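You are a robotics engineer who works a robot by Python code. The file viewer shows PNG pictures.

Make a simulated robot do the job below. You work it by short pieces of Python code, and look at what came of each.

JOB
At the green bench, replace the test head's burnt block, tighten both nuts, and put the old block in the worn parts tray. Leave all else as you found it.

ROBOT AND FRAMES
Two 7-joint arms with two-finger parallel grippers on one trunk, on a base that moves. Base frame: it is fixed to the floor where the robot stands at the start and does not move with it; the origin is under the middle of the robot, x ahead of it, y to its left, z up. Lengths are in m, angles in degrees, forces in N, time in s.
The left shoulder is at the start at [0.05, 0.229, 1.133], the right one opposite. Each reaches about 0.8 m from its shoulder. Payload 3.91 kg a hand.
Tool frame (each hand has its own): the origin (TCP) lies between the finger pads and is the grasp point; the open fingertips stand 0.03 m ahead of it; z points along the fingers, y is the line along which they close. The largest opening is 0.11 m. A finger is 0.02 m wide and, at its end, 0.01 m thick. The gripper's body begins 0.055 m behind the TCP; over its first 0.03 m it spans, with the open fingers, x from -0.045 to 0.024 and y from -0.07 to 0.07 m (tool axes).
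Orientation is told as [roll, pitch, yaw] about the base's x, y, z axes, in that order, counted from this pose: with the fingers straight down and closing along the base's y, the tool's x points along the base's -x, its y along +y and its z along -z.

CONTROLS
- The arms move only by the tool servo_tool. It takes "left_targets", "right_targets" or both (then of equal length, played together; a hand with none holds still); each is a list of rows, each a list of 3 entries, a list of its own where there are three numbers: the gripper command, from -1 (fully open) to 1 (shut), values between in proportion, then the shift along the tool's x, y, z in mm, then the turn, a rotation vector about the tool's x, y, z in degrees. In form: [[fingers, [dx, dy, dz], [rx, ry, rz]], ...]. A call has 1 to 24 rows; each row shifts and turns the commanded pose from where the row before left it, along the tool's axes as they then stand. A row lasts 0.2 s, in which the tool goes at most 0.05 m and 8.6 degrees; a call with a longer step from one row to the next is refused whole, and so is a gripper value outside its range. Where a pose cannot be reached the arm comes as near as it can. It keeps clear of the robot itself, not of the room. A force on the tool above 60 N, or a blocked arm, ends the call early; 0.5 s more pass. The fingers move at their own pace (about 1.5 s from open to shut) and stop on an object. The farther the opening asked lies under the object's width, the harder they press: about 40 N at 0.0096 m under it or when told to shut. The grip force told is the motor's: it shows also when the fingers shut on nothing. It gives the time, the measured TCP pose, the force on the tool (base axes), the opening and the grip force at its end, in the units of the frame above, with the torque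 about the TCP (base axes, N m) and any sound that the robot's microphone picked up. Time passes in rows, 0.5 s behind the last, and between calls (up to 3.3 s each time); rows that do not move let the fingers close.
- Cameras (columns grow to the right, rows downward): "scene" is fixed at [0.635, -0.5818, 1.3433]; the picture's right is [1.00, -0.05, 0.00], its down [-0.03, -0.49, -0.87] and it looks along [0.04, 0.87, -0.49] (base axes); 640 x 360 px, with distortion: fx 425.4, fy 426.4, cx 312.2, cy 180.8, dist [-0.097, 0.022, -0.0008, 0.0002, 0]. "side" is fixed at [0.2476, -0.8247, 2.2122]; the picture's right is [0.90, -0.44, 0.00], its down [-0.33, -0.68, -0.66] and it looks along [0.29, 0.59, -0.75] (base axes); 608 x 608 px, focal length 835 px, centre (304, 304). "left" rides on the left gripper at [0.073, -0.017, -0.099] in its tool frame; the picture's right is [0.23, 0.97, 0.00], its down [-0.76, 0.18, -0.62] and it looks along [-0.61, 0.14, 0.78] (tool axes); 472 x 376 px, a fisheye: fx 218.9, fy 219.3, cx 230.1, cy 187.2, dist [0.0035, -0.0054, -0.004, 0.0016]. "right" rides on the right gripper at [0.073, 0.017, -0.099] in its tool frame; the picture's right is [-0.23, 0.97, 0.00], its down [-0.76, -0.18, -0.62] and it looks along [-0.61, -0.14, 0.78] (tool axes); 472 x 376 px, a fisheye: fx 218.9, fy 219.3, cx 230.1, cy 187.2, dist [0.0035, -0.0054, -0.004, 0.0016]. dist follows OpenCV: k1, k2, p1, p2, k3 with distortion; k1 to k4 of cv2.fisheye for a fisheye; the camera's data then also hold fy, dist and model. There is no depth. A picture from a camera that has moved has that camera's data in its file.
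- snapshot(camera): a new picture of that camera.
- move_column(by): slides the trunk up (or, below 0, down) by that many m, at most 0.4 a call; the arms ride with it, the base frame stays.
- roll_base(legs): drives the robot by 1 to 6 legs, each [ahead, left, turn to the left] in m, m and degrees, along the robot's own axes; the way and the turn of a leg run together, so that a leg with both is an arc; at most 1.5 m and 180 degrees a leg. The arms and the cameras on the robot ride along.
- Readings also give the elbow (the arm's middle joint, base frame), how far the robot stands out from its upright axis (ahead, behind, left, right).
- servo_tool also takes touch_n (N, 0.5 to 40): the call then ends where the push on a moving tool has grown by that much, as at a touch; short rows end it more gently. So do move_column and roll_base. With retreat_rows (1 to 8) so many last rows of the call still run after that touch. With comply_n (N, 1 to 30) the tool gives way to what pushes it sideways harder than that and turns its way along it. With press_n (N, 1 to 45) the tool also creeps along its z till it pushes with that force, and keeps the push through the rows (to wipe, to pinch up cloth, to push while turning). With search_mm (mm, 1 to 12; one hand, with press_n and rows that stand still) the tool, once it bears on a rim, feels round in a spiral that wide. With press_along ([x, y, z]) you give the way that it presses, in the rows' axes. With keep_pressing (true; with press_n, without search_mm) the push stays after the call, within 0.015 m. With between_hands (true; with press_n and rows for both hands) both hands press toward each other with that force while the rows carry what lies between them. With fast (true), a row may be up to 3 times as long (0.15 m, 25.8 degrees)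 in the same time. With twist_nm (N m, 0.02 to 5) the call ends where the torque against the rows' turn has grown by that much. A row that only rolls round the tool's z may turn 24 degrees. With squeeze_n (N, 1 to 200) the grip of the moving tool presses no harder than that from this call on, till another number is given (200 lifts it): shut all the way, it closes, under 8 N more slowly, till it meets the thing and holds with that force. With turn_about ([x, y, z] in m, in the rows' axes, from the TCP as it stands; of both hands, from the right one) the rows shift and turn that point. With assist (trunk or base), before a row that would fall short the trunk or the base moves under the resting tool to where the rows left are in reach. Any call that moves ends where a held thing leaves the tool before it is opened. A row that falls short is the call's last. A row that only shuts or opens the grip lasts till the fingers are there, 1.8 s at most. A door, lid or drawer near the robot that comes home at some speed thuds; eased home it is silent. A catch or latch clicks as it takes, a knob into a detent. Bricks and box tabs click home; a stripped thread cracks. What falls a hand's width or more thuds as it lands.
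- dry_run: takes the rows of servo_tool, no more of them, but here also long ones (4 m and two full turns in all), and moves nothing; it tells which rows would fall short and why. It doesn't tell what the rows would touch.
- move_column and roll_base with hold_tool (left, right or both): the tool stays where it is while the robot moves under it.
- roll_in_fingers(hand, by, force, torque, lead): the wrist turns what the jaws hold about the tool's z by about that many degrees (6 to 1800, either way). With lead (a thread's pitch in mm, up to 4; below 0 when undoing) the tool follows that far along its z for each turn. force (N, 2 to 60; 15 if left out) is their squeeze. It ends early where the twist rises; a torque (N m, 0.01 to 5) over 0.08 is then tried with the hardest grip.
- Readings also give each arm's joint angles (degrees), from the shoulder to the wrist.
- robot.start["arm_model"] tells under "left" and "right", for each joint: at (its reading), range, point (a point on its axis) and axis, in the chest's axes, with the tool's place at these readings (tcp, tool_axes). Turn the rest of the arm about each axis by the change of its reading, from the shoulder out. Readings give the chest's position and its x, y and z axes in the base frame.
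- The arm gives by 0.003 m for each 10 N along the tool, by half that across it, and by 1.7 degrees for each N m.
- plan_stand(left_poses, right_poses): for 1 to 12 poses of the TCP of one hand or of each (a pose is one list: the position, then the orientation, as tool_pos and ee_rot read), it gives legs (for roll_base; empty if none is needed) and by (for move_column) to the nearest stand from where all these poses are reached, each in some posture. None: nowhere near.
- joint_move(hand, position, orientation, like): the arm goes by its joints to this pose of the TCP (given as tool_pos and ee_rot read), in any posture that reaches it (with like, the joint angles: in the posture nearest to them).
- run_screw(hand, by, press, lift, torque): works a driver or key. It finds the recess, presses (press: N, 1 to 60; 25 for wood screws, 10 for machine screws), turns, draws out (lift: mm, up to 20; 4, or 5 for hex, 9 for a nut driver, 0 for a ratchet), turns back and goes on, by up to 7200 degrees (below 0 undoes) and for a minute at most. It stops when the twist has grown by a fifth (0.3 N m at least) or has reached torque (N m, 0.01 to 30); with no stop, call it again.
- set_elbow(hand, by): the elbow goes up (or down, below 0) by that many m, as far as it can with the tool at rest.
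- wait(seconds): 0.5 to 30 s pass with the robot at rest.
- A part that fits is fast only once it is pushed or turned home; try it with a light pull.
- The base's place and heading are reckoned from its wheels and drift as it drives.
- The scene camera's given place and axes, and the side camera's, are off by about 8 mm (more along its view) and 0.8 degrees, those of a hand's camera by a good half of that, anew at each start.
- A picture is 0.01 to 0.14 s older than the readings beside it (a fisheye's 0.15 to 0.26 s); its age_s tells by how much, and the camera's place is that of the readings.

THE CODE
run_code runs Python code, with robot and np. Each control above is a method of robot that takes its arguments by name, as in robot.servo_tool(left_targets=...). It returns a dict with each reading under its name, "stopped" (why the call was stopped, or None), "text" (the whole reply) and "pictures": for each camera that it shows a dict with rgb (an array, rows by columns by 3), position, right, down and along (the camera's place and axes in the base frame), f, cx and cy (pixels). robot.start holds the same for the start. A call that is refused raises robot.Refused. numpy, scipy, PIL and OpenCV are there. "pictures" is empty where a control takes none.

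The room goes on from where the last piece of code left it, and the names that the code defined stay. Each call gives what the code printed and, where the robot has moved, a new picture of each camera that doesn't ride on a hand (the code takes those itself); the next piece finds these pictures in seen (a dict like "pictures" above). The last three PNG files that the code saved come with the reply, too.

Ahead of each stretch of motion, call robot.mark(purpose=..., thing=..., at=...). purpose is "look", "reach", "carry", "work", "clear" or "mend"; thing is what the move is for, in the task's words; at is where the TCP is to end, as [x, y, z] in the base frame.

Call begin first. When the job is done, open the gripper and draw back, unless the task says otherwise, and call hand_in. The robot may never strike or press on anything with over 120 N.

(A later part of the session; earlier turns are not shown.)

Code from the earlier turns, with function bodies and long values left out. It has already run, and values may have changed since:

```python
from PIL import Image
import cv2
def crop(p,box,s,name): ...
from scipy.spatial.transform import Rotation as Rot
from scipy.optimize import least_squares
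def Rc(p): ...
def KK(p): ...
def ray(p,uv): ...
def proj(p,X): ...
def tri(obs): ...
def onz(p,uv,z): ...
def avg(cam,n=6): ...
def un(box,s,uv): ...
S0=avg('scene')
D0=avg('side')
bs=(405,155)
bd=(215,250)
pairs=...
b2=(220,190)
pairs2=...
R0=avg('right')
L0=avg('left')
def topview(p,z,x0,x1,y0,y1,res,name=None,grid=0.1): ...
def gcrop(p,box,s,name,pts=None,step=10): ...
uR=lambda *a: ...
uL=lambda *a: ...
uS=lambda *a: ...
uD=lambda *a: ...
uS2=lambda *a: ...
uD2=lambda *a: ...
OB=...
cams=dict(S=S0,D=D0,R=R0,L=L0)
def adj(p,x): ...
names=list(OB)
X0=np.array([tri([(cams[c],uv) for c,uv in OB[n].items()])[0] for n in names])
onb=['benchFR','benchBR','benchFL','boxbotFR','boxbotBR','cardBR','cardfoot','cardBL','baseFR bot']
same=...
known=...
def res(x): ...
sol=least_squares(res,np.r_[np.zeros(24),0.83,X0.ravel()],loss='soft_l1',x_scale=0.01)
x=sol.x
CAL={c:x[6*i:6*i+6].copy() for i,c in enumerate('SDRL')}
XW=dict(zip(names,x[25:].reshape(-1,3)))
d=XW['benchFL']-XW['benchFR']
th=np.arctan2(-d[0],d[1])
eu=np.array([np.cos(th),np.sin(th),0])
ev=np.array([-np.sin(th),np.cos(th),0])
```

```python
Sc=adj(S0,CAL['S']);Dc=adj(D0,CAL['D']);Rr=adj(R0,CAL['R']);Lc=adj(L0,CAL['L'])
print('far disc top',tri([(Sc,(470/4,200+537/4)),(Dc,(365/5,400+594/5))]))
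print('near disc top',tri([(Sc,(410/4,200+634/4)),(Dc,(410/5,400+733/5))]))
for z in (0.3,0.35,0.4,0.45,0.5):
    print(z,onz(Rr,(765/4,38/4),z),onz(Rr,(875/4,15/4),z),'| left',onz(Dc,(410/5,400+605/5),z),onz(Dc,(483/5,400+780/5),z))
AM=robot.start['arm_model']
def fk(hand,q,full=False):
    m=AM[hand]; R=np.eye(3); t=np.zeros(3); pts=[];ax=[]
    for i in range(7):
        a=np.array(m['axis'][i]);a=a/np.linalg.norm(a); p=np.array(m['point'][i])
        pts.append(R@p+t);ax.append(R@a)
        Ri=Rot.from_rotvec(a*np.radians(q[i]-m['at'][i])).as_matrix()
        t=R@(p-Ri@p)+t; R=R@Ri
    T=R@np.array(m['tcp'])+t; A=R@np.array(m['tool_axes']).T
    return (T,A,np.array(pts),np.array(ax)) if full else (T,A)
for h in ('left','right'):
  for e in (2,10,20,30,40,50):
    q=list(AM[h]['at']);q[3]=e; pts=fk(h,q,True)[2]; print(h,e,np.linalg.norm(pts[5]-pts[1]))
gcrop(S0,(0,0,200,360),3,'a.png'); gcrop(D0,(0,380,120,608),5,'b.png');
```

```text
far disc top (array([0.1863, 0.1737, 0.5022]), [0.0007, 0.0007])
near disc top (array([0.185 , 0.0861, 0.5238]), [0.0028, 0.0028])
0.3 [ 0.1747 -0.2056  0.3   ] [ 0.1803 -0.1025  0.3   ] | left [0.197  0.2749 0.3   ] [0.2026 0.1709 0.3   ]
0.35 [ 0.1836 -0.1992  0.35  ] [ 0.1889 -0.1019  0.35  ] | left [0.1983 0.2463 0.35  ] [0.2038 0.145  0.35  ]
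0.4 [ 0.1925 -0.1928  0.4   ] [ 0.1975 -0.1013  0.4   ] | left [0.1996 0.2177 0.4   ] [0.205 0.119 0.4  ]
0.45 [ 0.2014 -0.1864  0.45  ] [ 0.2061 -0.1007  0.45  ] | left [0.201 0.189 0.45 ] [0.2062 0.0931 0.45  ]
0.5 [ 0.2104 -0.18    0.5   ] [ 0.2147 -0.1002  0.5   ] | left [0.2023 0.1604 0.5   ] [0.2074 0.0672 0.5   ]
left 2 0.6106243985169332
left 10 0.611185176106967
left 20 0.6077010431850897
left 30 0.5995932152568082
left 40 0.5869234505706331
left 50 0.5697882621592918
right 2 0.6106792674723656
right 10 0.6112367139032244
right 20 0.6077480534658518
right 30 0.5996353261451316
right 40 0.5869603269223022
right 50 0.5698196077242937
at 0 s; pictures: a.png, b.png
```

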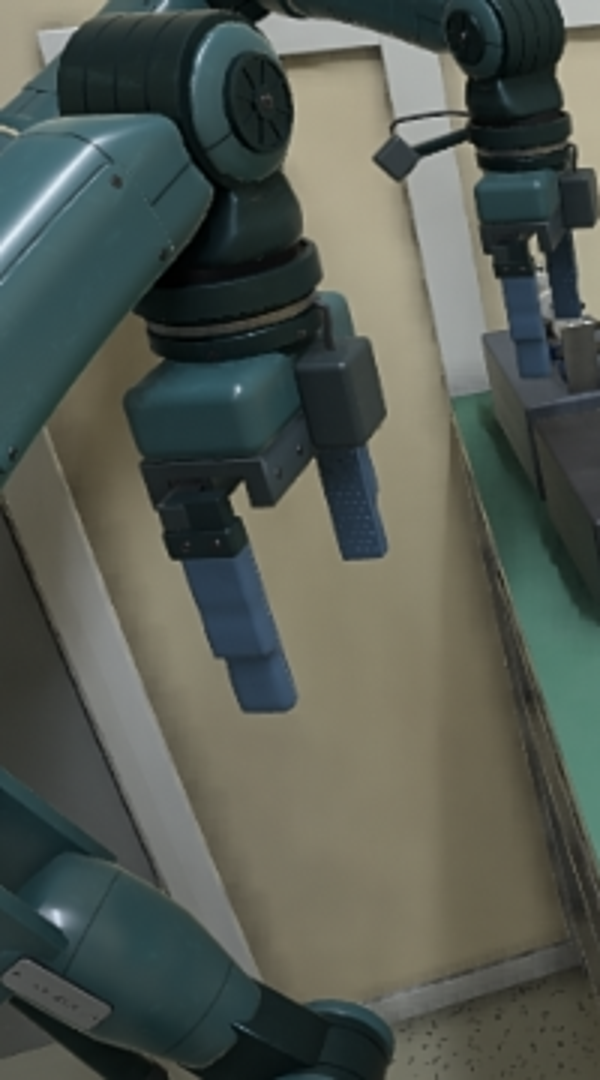

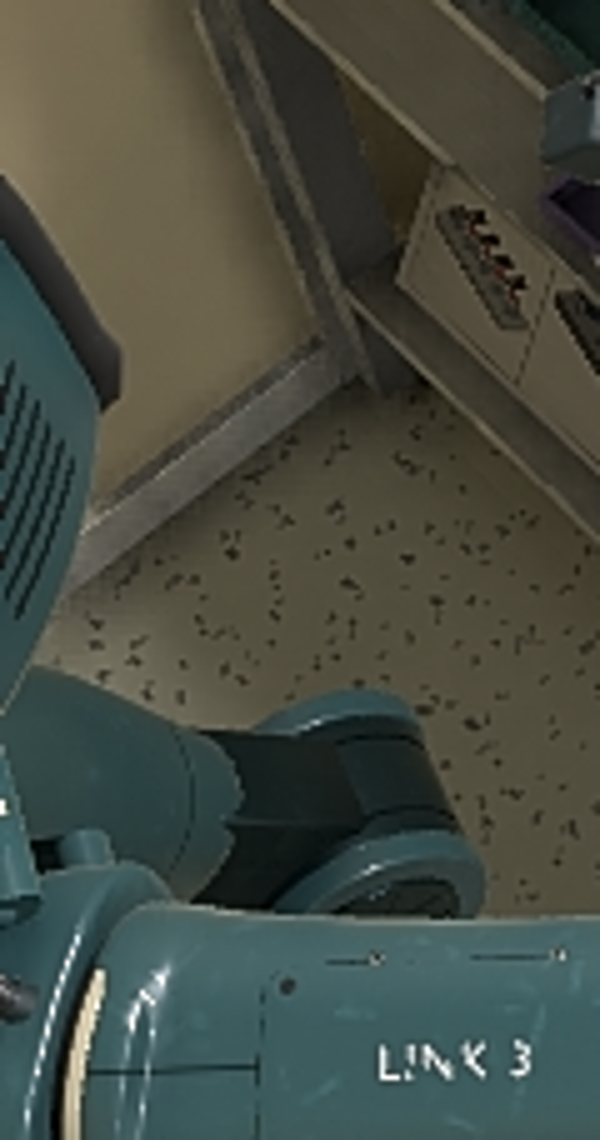

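```python
RT0=np.diag([-1.,1,-1])
def Rof(e): return Rot.from_euler('xyz',e,degrees=True).as_matrix()@RT0
def Eof(R): return Rot.from_matrix(R@RT0.T).as_euler('xyz',degrees=True)
def UV(u,v,z): return eu*u+ev*v+np.array([0,0,z])
def rows_between(p0,R0_,wps,g=-1):
    rows=[];p=np.array(p0);R=R0_
    for p1,R1 in wps:
        rows.append([g,list(map(float,R.T@(np.array(p1)-p)*1000)),list(map(float,Rot.from_matrix(R.T@R1).as_rotvec(degrees=True)))]);p=np.array(p1);R=R1
    return rows
st=robot.start
def test(ub,vb,h,targets):
    B=UV(ub,vb,0);Rh=Rot.from_euler('z',h,degrees=True).as_matrix()
    w=[(Rh.T@(UV(*t[:3])-B),Rh.T@Rof([0,0,t[3]])) for t in targets]
    r=robot.dry_run(left_targets=rows_between(st['left_tool_pos'],Rof(st['left_ee_rot']),w))
    print(ub,vb,h,r['text'])
T1=[(0.92,-0.24,1.02,21),(0.984,-0.262,0.99,21),(0.984,-0.262,0.935,21),(0.984,-0.262,0.935,80),(0.984,-0.262,0.935,-40),(0.984,-0.166,0.935,21),(0.984,-0.214,0.91,-69),(0.984,-0.214,1.0,-69),(0.63,-0.125,0.95,-84),(0.63,-0.125,0.895,-84),(0.59,-0.305,0.95,-69),(0.59,-0.305,0.90,-69)]
for ub in (0.13,0.155,0.175,0.19): test(ub,-0.175,-64,T1)
```

```text
0.13 -0.175 -64 left hand would fall short: row 2, 3, 4, 5, 6, 7, 8 (row 2: the arm is stretched; short by 0.017 m and 0.0 degrees; another posture of the arm reaches the last pose; with assist the robot looks for a place from which the rows are in reach)
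0.155 -0.175 -64 left hand would fall short: row 11 (row 11: joint 4, 6 at its end (1 is at the shoulder); short by 0.097 m and 8.0 degrees; another posture of the arm reaches the last pose; with assist the robot looks for a place from which the rows are in reach)
0.175 -0.175 -64 left hand would fall short: row 11, 12 (row 11: joint 4 at its end (1 is at the shoulder); short by 0.162 m and 12.0 degrees; the last pose is in reach with the trunk moved by 0.05 m; with assist the robot looks for a place from which the rows are in reach)
0.19 -0.175 -64 left hand would fall short: row 9, 10, 11, 12 (row 9: joint 2, 6 at its end (1 is at the shoulder); short by 0.151 m and 7.0 degrees; the last pose is in reach with the trunk moved by 0.1 m; with assist the robot looks for a place from which the rows are in reach)
at 0 s; pictures: scene, side
```

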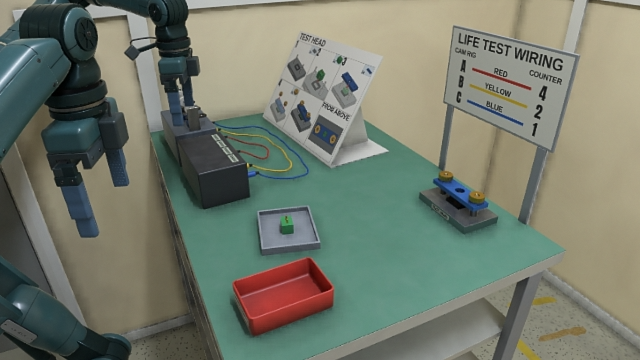

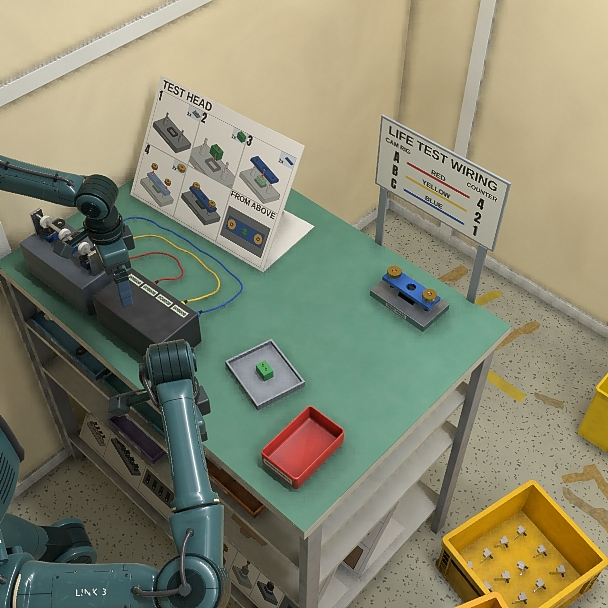

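```python
def leg_to(cur,xy,h):
    t=np.radians(h-cur[2]); D=np.array(xy[:2])-np.array(cur[:2]); a=-np.radians(cur[2])-t/2
    w=np.array([[np.cos(a),-np.sin(a)],[np.sin(a),np.cos(a)]])@D/np.sinc(t/2/np.pi)
    return [float(w[0]),float(w[1]),float(np.degrees(t))]
B=UV(0.12,-0.175,0); leg=leg_to(st['robot x, y, heading'],B,-64); print(B,leg)
at=B+Rot.from_euler('z',-64,degrees=True).apply(st['left_tool_pos'])
robot.mark(purpose='reach',thing='test head',at=[float(a) for a in at])
r=robot.roll_base(legs=[leg]); print(r['text'])
q=np.r_[r['robot x, y, heading'][:2],0]; print(q@eu,q@ev)
```

```text
[ 0.1749 -0.1202  0.    ] [0.22313245270907614, -0.011009062938012966, -64.2]
time: 3.3
left_tool_pos: [0.6326, -0.3594, 1.0614]
left_ee_rot: [0.0, 0.0, -64.1]
left_ft_force: [-0.2, -0.5, 0.0]
left_ft_torque: [0.01, 0.02, -0.02]
left_width: 0.1098
left_grasp_force: 0.0
left_joint angles: [-31.2, 127.3, 35.9, 107.2, 119.8, -80.0, 35.7]
left_elbow: [0.6662, -0.0645, 1.2951]
right_tool_pos: [0.251, -0.5292, 1.09]
right_ee_rot: [0.1, 0.0, -64.2]
right_ft_force: [-0.4, -0.5, 0.6]
right_ft_torque: [0.02, -0.01, 0.01]
right_width: 0.11
right_grasp_force: 0.1
right_joint angles: [94.8, 31.4, -67.9, 105.8, -78.6, 112.3, -102.5]
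right_elbow: [-0.0257, -0.5762, 1.1626]
trunk travel left (down, up): [-0.353, 0.15]
robot x, y, heading: [0.1749, -0.1236, -64.2]
stands out: [0.465, 0.295, 0.543, 0.441]
chest position: [0.1728, -0.1193, 1.1327]
chest axes: [[0.4365, -0.8997, 0.0003], [0.8997, 0.4365, -0.0003], [0.0002, 0.0004, 1.0]]
0.11881783687573709 -0.17818330909535476
at 3 s; pictures: scene, side
```

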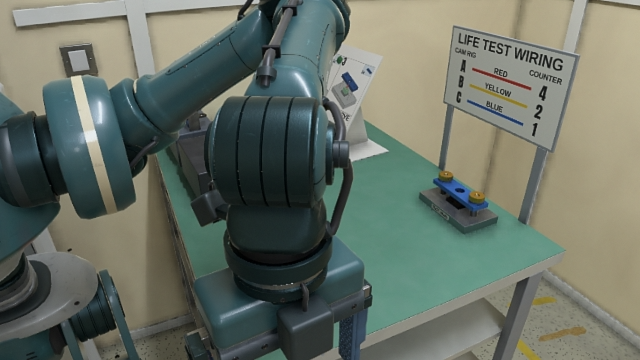

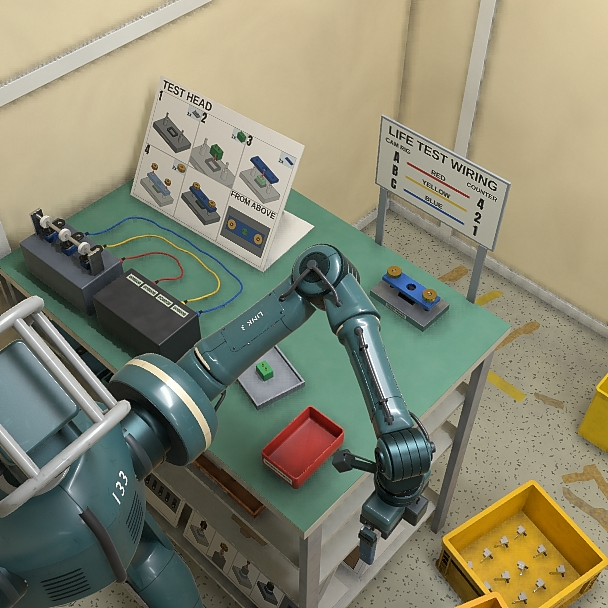

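```python
cur=r
S1=adj(avg('scene',3),CAL['S']);D1=adj(avg('side',3),CAL['D']);L1=avg('left');R1=avg('right',3)
gcrop(S1,(0,180,240,360),5,'a.png');gcrop(L1,(0,0,472,376),2.5,'b.png');gcrop(R1,(0,0,472,376),2.5,'c.png')
for uv in ((110,275),(128,330),(138,358)):
  for z in (0.6,0.7,0.8):
    X=onz(S1,uv,z);print(uv,z,X@eu,X@ev)
```

```text
(110, 275) 0.6 0.24836550369396548 0.21624261582058127
(110, 275) 0.7 0.2670302035910434 0.08479740925348958
(110, 275) 0.8 0.28569490348812143 -0.046647797313602385
(128, 330) 0.6 0.27772862833426826 -0.0006660724220476356
(128, 330) 0.7 0.2924943589717073 -0.10330915666848497
(128, 330) 0.8 0.30726008960914625 -0.20595224091492245
(138, 358) 0.6 0.2908312560362049 -0.08998989654234973
(138, 358) 0.7 0.30385716016484565 -0.18077215709700495
(138, 358) 0.8 0.3168830642934865 -0.2715544176516602
at 3 s; pictures: a.png, b.png, c.png
```

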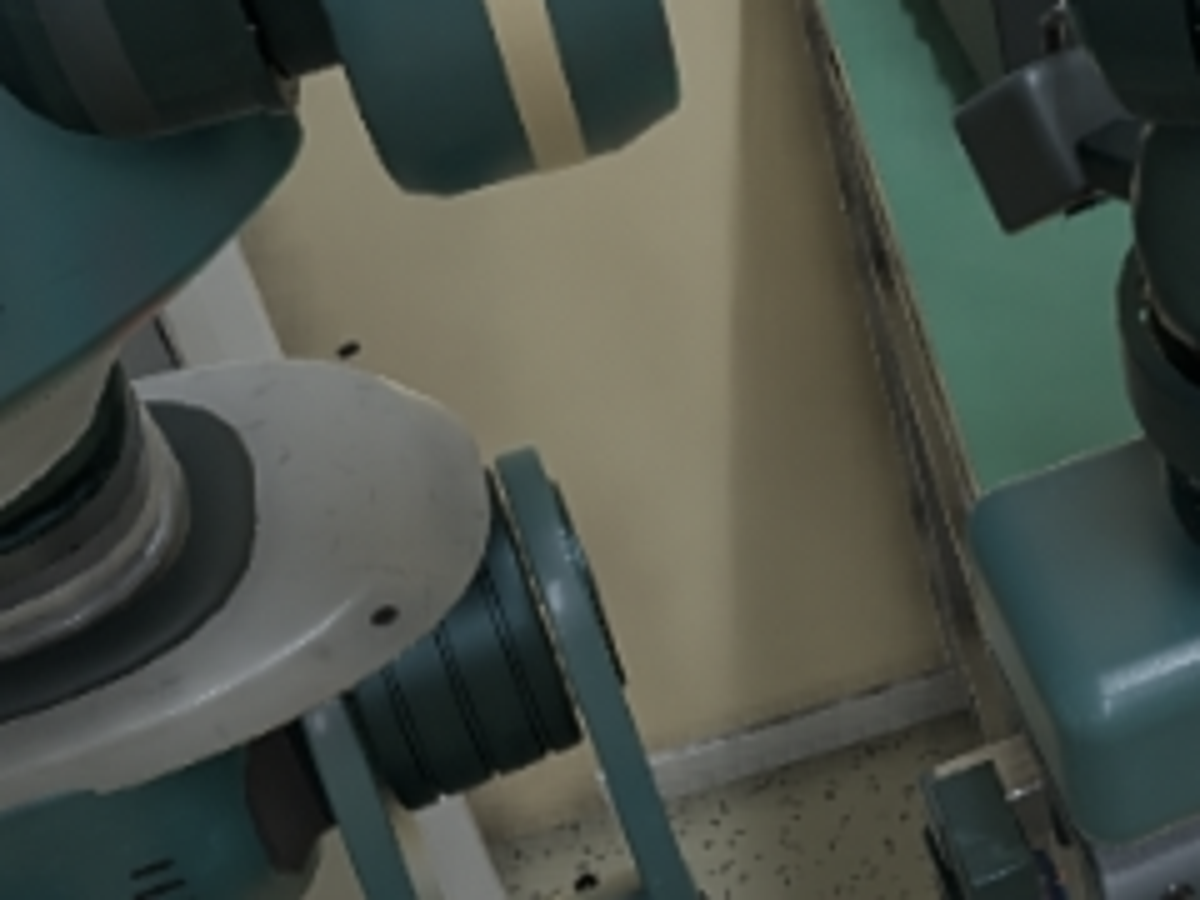

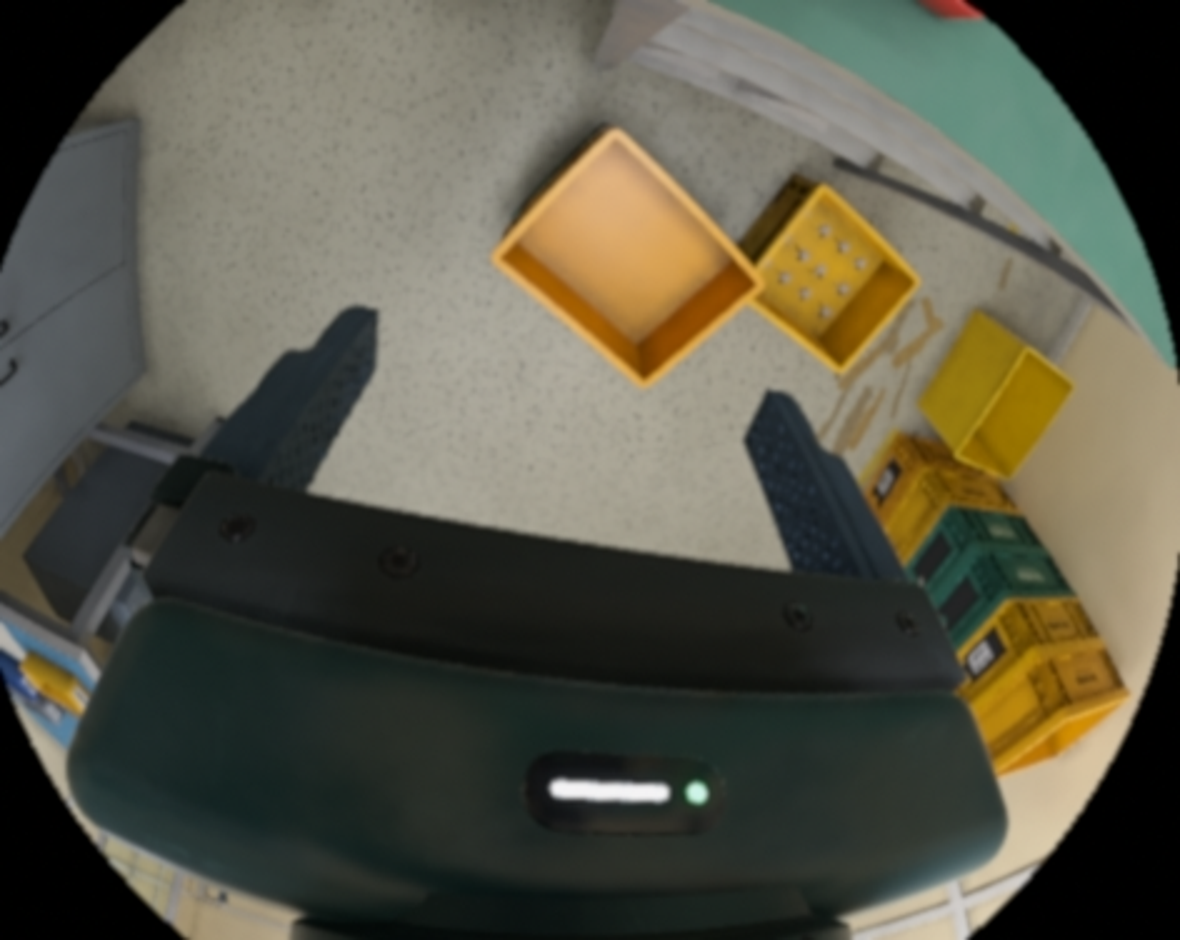

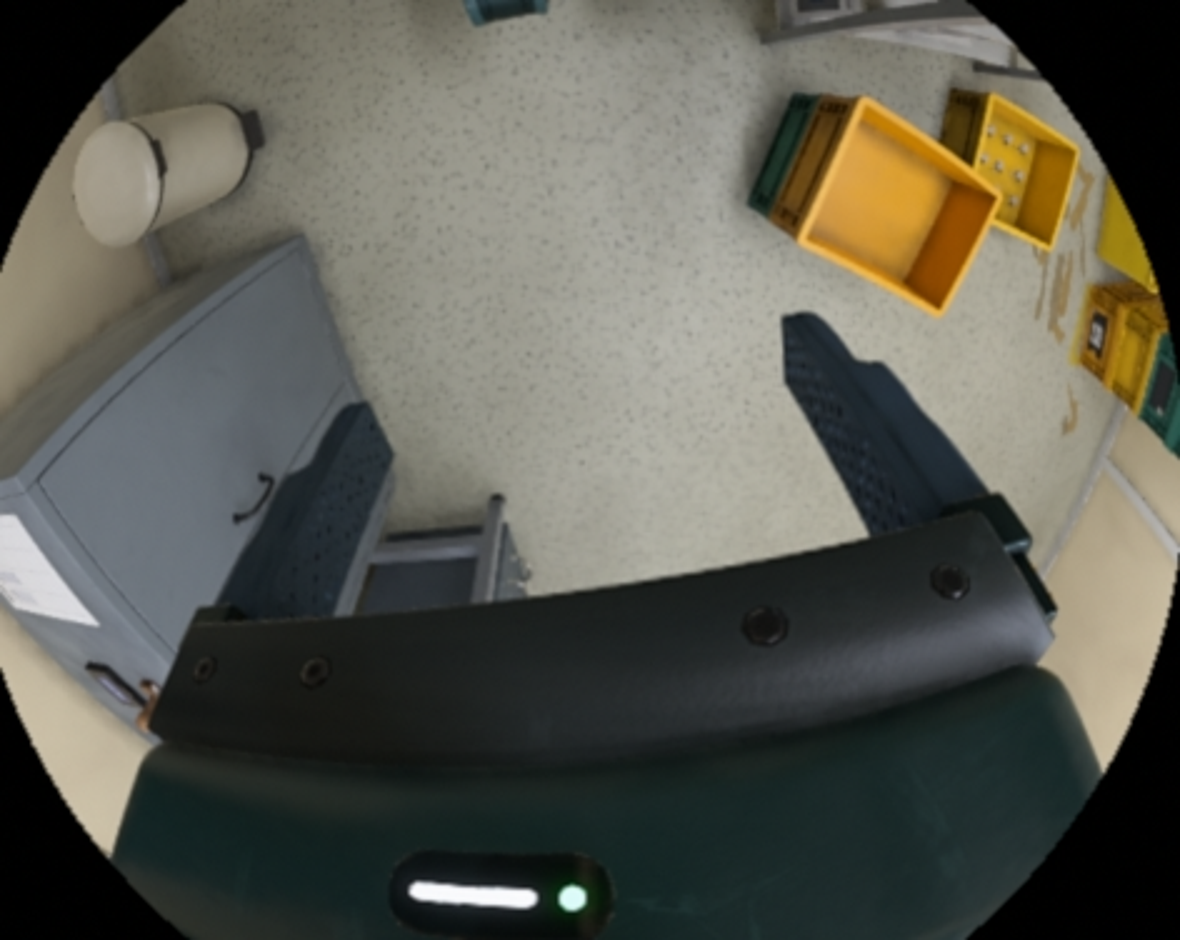

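```python
def test2(du,dv,dz,targets):
    w=[(UV(t[0]-du,t[1]-dv,t[2]-dz),Rof([0,0,t[3]])) for t in targets]
    r=robot.dry_run(left_targets=rows_between(cur['left_tool_pos'],Rof(cur['left_ee_rot']),w))
    print(du,dv,dz,r['text'])
T2=[(0.92,-0.24,1.02,21),(0.984,-0.262,0.99,21),(0.984,-0.262,0.935,21),(0.984,-0.262,0.935,110),(0.984,-0.262,0.935,-70),(0.984,-0.166,0.935,21),(0.984,-0.214,0.905,-69),(0.984,-0.214,0.98,-69),(0.59,-0.305,0.95,-69),(0.59,-0.305,0.895,-69),(0.59,-0.305,0.95,-69),(0.63,-0.125,0.95,-84),(0.63,-0.125,0.895,-84),(0.984,-0.214,0.98,-69)]
for du in (0.055,0.07):
  for dv in (0,0.025):
    for dz in (0.05,0.1,0.15): test2(du,dv,dz,T2)
```

```text
0.055 0 0.05 left hand would fall short: row 9, 10, 11, 12, 13 (row 9: joint 4 at its end (1 is at the shoulder); short by 0.013 m and 0.0 degrees; another posture of the arm reaches the last pose; with assist the robot looks for a place from which the rows are in reach)
0.055 0 0.1 left hand would fall short: row 12 (row 12: joint 4 at its end (1 is at the shoulder); short by 0.162 m and 13.0 degrees; another posture of the arm reaches the last pose; with assist the robot looks for a place from which the rows are in reach)
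0.055 0 0.15 every row is in reach
0.055 0.025 0.05 left hand would fall short: row 12, 13 (row 12: joint 4 at its end (1 is at the shoulder); short by 0.18 m and 14.0 degrees; another posture of the arm reaches the last pose; with assist the robot looks for a place from which the rows are in reach)
0.055 0.025 0.1 every row is in reach
0.055 0.025 0.15 every row is in reach
0.07 0 0.05 left hand would fall short: row 9, 10, 11, 12, 13 (row 9: joint 4 at its end (1 is at the shoulder); short by 0.032 m and 0.0 degrees; another posture of the arm reaches the last pose; with assist the robot looks for a place from which the rows are in reach)
0.07 0 0.1 left hand would fall short: row 9, 11, 12, 13 (row 9: joint 4 at its end (1 is at the shoulder); short by 0.01 m and 0.0 degrees; another posture of the arm reaches the last pose; with assist the robot looks for a place from which the rows are in reach)
0.07 0 0.15 every row is in reach
0.07 0.025 0.05 left hand would fall short: row 9, 11, 12, 13 (row 9: joint 4 at its end (1 is at the shoulder); short by 0.016 m and 0.0 degrees; another posture of the arm reaches the last pose; with assist the robot looks for a place from which the rows are in reach)
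0.07 0.025 0.1 left hand would fall short: row 12, 13 (row 12: joint 4 at its end (1 is at the shoulder); short by 0.171 m and 14.0 degrees; another posture of the arm reaches the last pose; with assist the robot looks for a place from which the rows are in reach)
0.07 0.025 0.15 every row is in reach
at 3 s; pictures: scene, side
```

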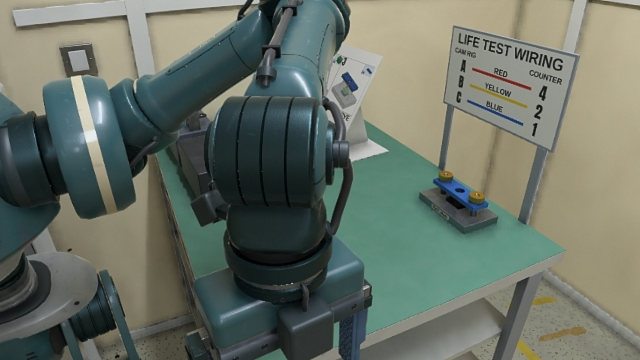

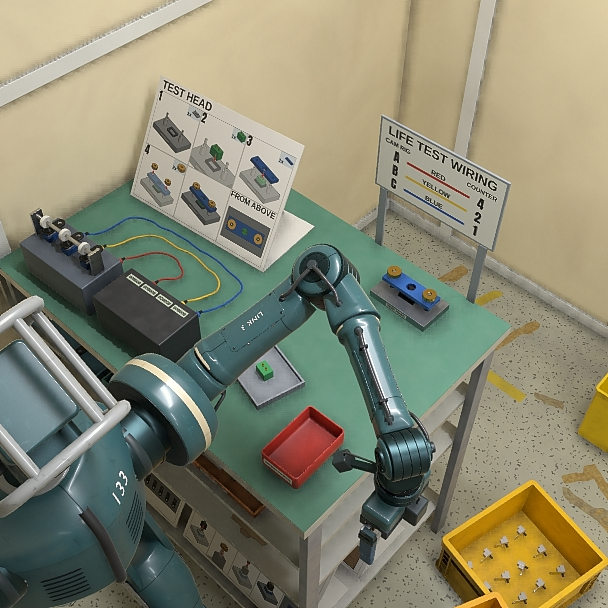

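```python
def L3(a): return [float(x) for x in a]
q=np.r_[cur['robot x, y, heading'][:2],0]; B=q+eu*0.07+ev*0.003
robot.mark(purpose='reach',thing='test head',at=L3(np.array(cur['left_tool_pos'])+eu*0.07+[0,0,0.14]))
r=robot.roll_base(legs=[leg_to(cur['robot x, y, heading'],B,cur['robot x, y, heading'][2])]); print(r['stopped'],r['robot x, y, heading'])
if not r['stopped']:
    r=robot.move_column(by=0.14)
cur=r; print(r['text'])
q=np.r_[r['robot x, y, heading'][:2],0]; print(q@eu,q@ev)
test2(0,0,0,T2)
```

```text
stopped in leg 1: the robot was blocked (the scanner: something stands in the base's way); the commanded pose is now the measured one [0.1929, -0.1132, -64.2]
time: 6.3
left_tool_pos: [0.6551, -0.351, 1.0614]
left_ee_rot: [0.0, 0.0, -64.1]
left_ft_force: [-0.3, 0.0, -0.3]
left_ft_torque: [0.01, -0.02, 0.02]
left_width: 0.1098
left_grasp_force: 0.1
left_joint angles: [-31.1, 127.3, 35.9, 107.2, 119.8, -80.0, 35.7]
left_elbow: [0.6861, -0.056, 1.2929]
right_tool_pos: [0.2708, -0.5197, 1.091]
right_ee_rot: [0.1, 0.0, -64.2]
right_ft_force: [-0.6, -0.4, -0.7]
right_ft_torque: [-0.01, 0.01, 0.02]
right_width: 0.11
right_grasp_force: 0.0
right_joint angles: [94.8, 31.4, -67.9, 105.8, -78.6, 112.3, -102.5]
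right_elbow: [-0.0015, -0.565, 1.163]
trunk travel left (down, up): [-0.353, 0.15]
robot x, y, heading: [0.1929, -0.1132, -64.2]
stands out: [0.465, 0.295, 0.543, 0.441]
chest position: [0.1946, -0.1102, 1.1322]
chest axes: [[0.4365, -0.8997, 0.0], [0.8997, 0.4365, 0.0], [0.0, 0.0, 1.0]]
stops so far: 1
stopped in leg 1: the robot was blocked (the scanner: something stands in the base's way); the commanded pose is now the measured one
0.1393524318534755 -0.17494441899221153
0 0 0 left hand would fall short: row 3, 12, 13, 14 (row 3: joint 4 at its end (1 is at the shoulder); short by 0.056 m and 1.0 degrees; another posture of the arm reaches the last pose; with assist the robot looks for a place from which the rows are in reach)
at 6 s; pictures: scene, side
```

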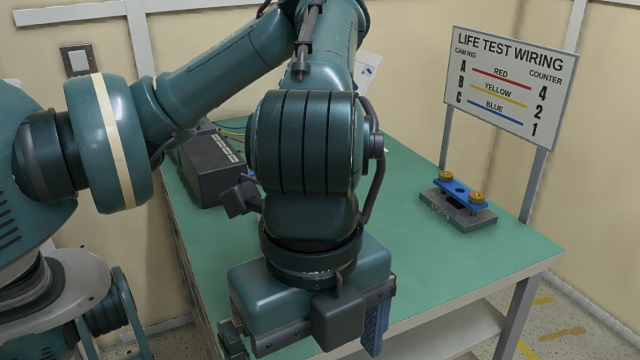

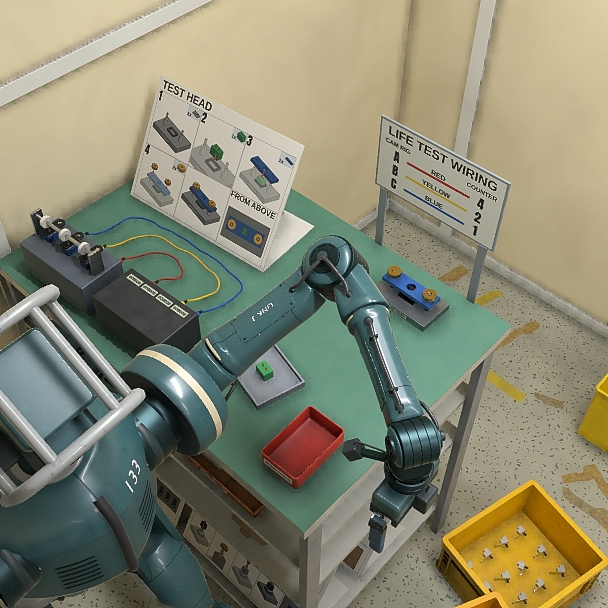

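```python
THD=np.degrees(th)
def RR(yaw,tilt=0):  # tilt: fingers lean outward along +u
    return Rot.from_rotvec(-ev*np.radians(tilt)).as_matrix()@Rof([0,0,yaw])
print(RR(21,5)[:,2]@eu)
def test3(targets):
    w=[(UV(*t[:3]),RR(t[3],t[4])) for t in targets]
    r=robot.dry_run(left_targets=rows_between(cur['left_tool_pos'],Rof(cur['left_ee_rot']),w))
    return r['text']
for tl in (0,1,2,3,4):
    u=0.984-0.024*np.sin(np.radians(tl))
    print(tl,test3([(0.93,-0.24,1.02,21,tl),(u,-0.262,0.98,21,tl),(u,-0.262,0.935,21,tl),(u,-0.262,0.935,110,tl),(u,-0.262,0.935,-70,tl),(u,-0.166,0.935,21,tl),(u,-0.214,0.905,-69,tl),(u,-0.214,0.97,-69,tl)]))
def chest(r): return np.array(r['chest position']),np.array(r['chest axes']).T
c,Rch=chest(cur); sh=c+Rch@[0.05,0.229,0]; print(sh@eu,sh@ev,sh[2])
T,A=fk('left',cur['left_joint angles']); print(c+Rch@T,cur['left_tool_pos'])
```

```text
0.08715574274765818
0 left hand would fall short: row 2 (row 2: the arm is stretched; short by 0.004 m and 0.0 degrees; another posture of the arm reaches the last pose; with assist the robot looks for a place from which the rows are in reach)
1 every row is in reach
2 every row is in reach
3 every row is in reach
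4 every row is in reach
0.37441040340058085 -0.20331291532353357 1.1322
[ 0.6549 -0.3511  1.061 ] [0.6551, -0.351, 1.0614]
at 6 s; pictures: scene, side
```

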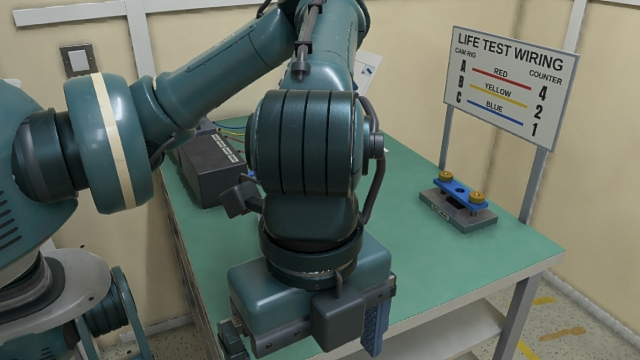

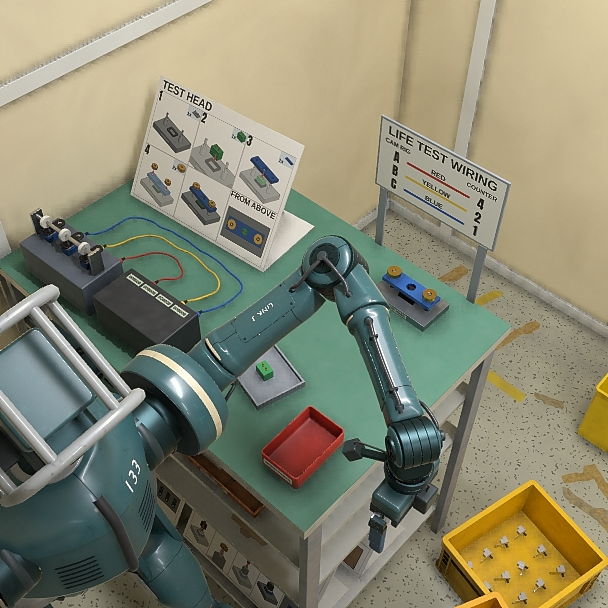

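```python
from scipy.spatial.transform import Slerp
CMD=[np.array(cur['left_tool_pos']),Rof(cur['left_ee_rot'])]; GC=[-1.0]
def G(w): return float(np.clip(1-2*w/0.11,-1,1))
def toUV(p): p=np.array(p); return np.array([p@eu,p@ev,p[2]])
def meas(r=None):
    r=r or cur; return np.array(r['left_tool_pos']),Rof(r['left_ee_rot'])
def show(r):
    p,R=meas(r)
    print('t',r['time'],'uvz',toUV(p),'cmd',toUV(CMD[0]),'rot',r['left_ee_rot'],'lean',np.round(np.degrees(toUV(R[:,2])[:2]),1),'F',np.round(toUV(r['left_ft_force']),1),'T',np.round(toUV(r['left_ft_torque']),2),'w',r['left_width'],'g',r['left_grasp_force'],'q',r['left_joint angles'])
    std=('time','left_','right_','trunk','robot x','stands','chest')
    for l in r['text'].split('\n'):
        if not l.startswith(std): print('   >',l)
def path(wps,step=0.04,rstep=7.5,blend=0.02,nmin=2):
    # wps: list of (p,R); corners rounded, eased at both ends
    Ps=[CMD[0]]+[np.array(w[0]) for w in wps]; Rs=[CMD[1]]+[w[1] for w in wps]
    c=[max(np.linalg.norm(Ps[i+1]-Ps[i])/step,np.degrees(Rot.from_matrix(Rs[i].T@Rs[i+1]).magnitude())/rstep,1e-6) for i in range(len(wps))]
    S=np.r_[0,np.cumsum(c)]; sl=Slerp(S,Rot.from_matrix(Rs)); Ps=np.array(Ps)
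    lin=lambda s:np.array([np.interp(s,S,Ps[:,k]) for k in range(3)])
    def pos(s):
        for i in range(1,len(S)-1):
            b=min(blend/step,c[i-1]/2,c[i]/2)
            if b>1e-5 and abs(s-S[i])<b:
                t=(s-S[i]+b)/(2*b); return (1-t)**2*lin(S[i]-b)+2*t*(1-t)*Ps[i]+t*t*lin(S[i]+b)
        return lin(s)
    n=nmin
    while True:
        w=np.minimum(1,np.minimum((np.arange(n)+0.9)/2.0,(np.arange(n)[::-1]+0.7)/2.2))
        if w.sum()>=S[-1]: break
        n+=1
    ss=np.minimum(np.cumsum(w)/w.sum()*S[-1],S[-1])
    return [(pos(s),sl(s).as_matrix()) for s in ss]
def go(wps,g=None,step=0.04,rstep=7.5,blend=0.02,nmin=2,check=True,tail=0,**kw):
    global cur
    pts=path(wps,step,rstep,blend,nmin)
    rows=rows_between(CMD[0],CMD[1],pts,GC[0] if g is None else g)
    rows+=[[rows[-1][0],[0,0,0],[0,0,0]] for _ in range(tail)]
    assert len(rows)<=24,len(rows)
    if check:
        t=robot.dry_run(left_targets=rows)['text']
        if 'every row' not in t: raise RuntimeError(t)
    r=robot.servo_tool(left_targets=rows,**kw); cur=r
    if g is not None: GC[0]=g
    if r['stopped']: CMD[:]=meas(r)
    else: CMD[:]=pts[-1]
    show(r); return r
def grip(g,**kw):
    global cur
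    r=robot.servo_tool(left_targets=[[g,[0,0,0],[0,0,0]]],**kw); cur=r; GC[0]=g; show(r); return r
def mark(purpose,thing,p): robot.mark(purpose=purpose,thing=thing,at=L3(p))
PIC={}
def pic(name,n=6):
    p=avg('left',n); p['tp'],p['tR']=meas(); p['w']=cur['left_width']; p['cmd']=(CMD[0].copy(),CMD[1].copy()); PIC[name]=p; return p
mark('reach','right nut',UV(0.984,-0.262,0.936))
go([(UV(0.945,-0.25,1.0),RR(THD,2))],g=G(0.05))
p=pic('h1'); gcrop(p,(0,0,472,376),2.5,'a.png',proj(p,[XW['nutL'],XW['nutR'],XW['hole']]));
```

```text
t 10.3 uvz [ 0.9434 -0.2491  0.9971] cmd [ 0.945 -0.25   1.   ] rot [0.0, -1.9, 21.0] lean [ 1.9 -0. ] F [-0.2 -0.  -0.2] T [-0.03  0.02  0.  ] w 0.0504 g 0.0 q [-52.2, 76.1, 86.9, 50.4, 59.5, -107.7, 26.5]
   > left joints allow a turn about the tool's z of: [200.0, -150.0]
   > stops so far: 1
at 10 s; pictures: scene, side, a.png
```

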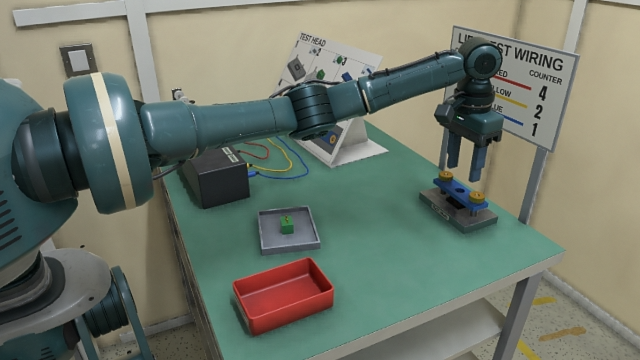

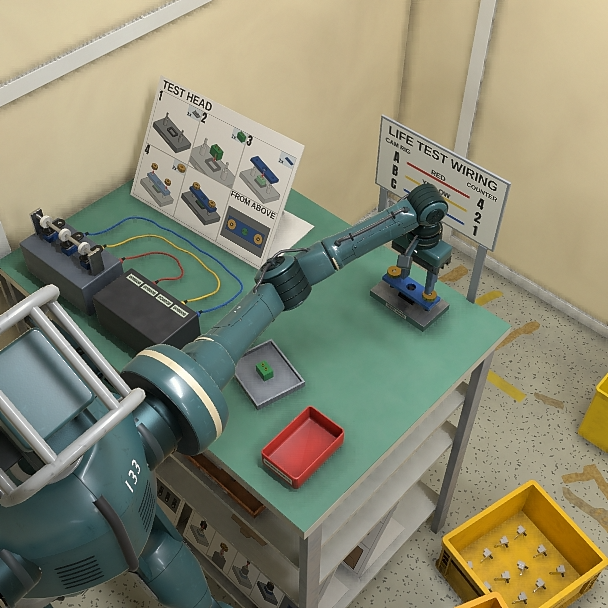

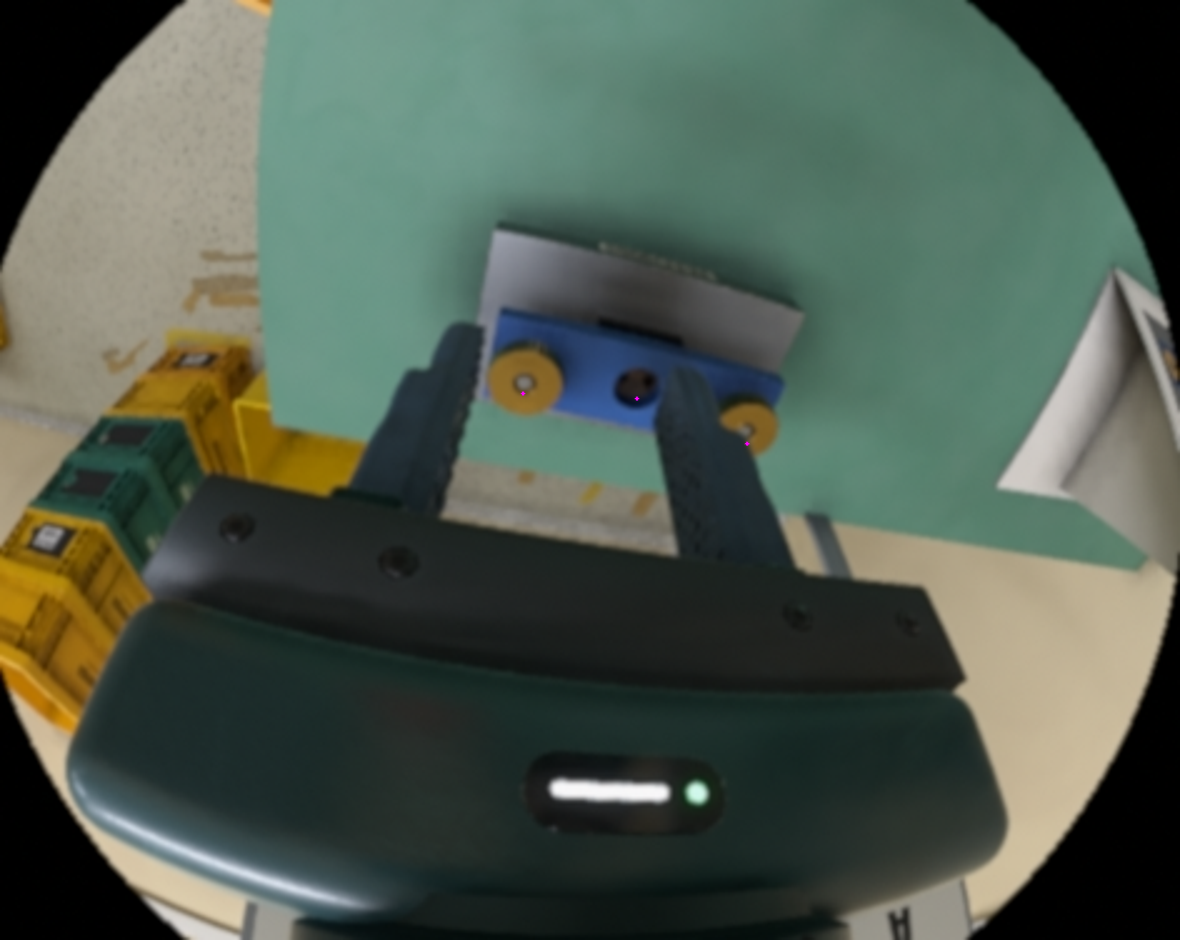

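```python
# camera in tool frame, from the readings
p=PIC['h1']; print(p['tR'].T@(p['position']-p['tp'])); print(p['tR'].T@Rc(p))
Rs_=Rof(st['left_ee_rot']); print(Rs_.T@(L0['position']-st['left_tool_pos'])); print(Rs_.T@Rc(L0))
Rct=Rot.from_matrix([p['tR'].T@Rc(p),Rs_.T@Rc(L0)]).mean().as_matrix()
CT0=dict(L0); CT0['position']=np.array([0.0735,-0.017,-0.099]); CT0['right'],CT0['down'],CT0['along']=Rct.T
def fpts(w): return [[sx*0.01,sy*(w/2+t),0.03] for sx in (1,-1) for sy in (1,-1) for t in (0,0.01)]
def gam(p,g=0.55):
    q=dict(p); q['rgb']=(255*(p['rgb']/255.)**g).astype(np.uint8); return q
a=gcrop(gam(L1),(80,105,180,205),7,None,proj(CT0,fpts(0.1098)));b=gcrop(gam(L1),(280,140,380,240),7,None,proj(CT0,fpts(0.1098)))
Image.fromarray(np.hstack([a,b])).save('a.png')
gcrop(gam(p),(130,80,340,235),7,'b.png',proj(CT0,fpts(0.0504)))
S2=adj(avg('scene'),CAL['S']); 
gcrop(S2,(405,130,515,245),9,'c.png',proj(S2,p['tp']+np.array(fpts(0.0504))@p['tR'].T));
```

```text
[ 0.0723 -0.0169 -0.1021]
[[ 0.2276 -0.7615 -0.6071]
 [ 0.9738  0.1789  0.1408]
 [ 0.0014 -0.6232  0.7821]]
[ 0.0743 -0.0171 -0.0985]
[[ 0.2257 -0.7614 -0.6076]
 [ 0.9742  0.177   0.1401]
 [ 0.0009 -0.6236  0.7818]]
at 10 s; pictures: a.png, b.png, c.png
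```

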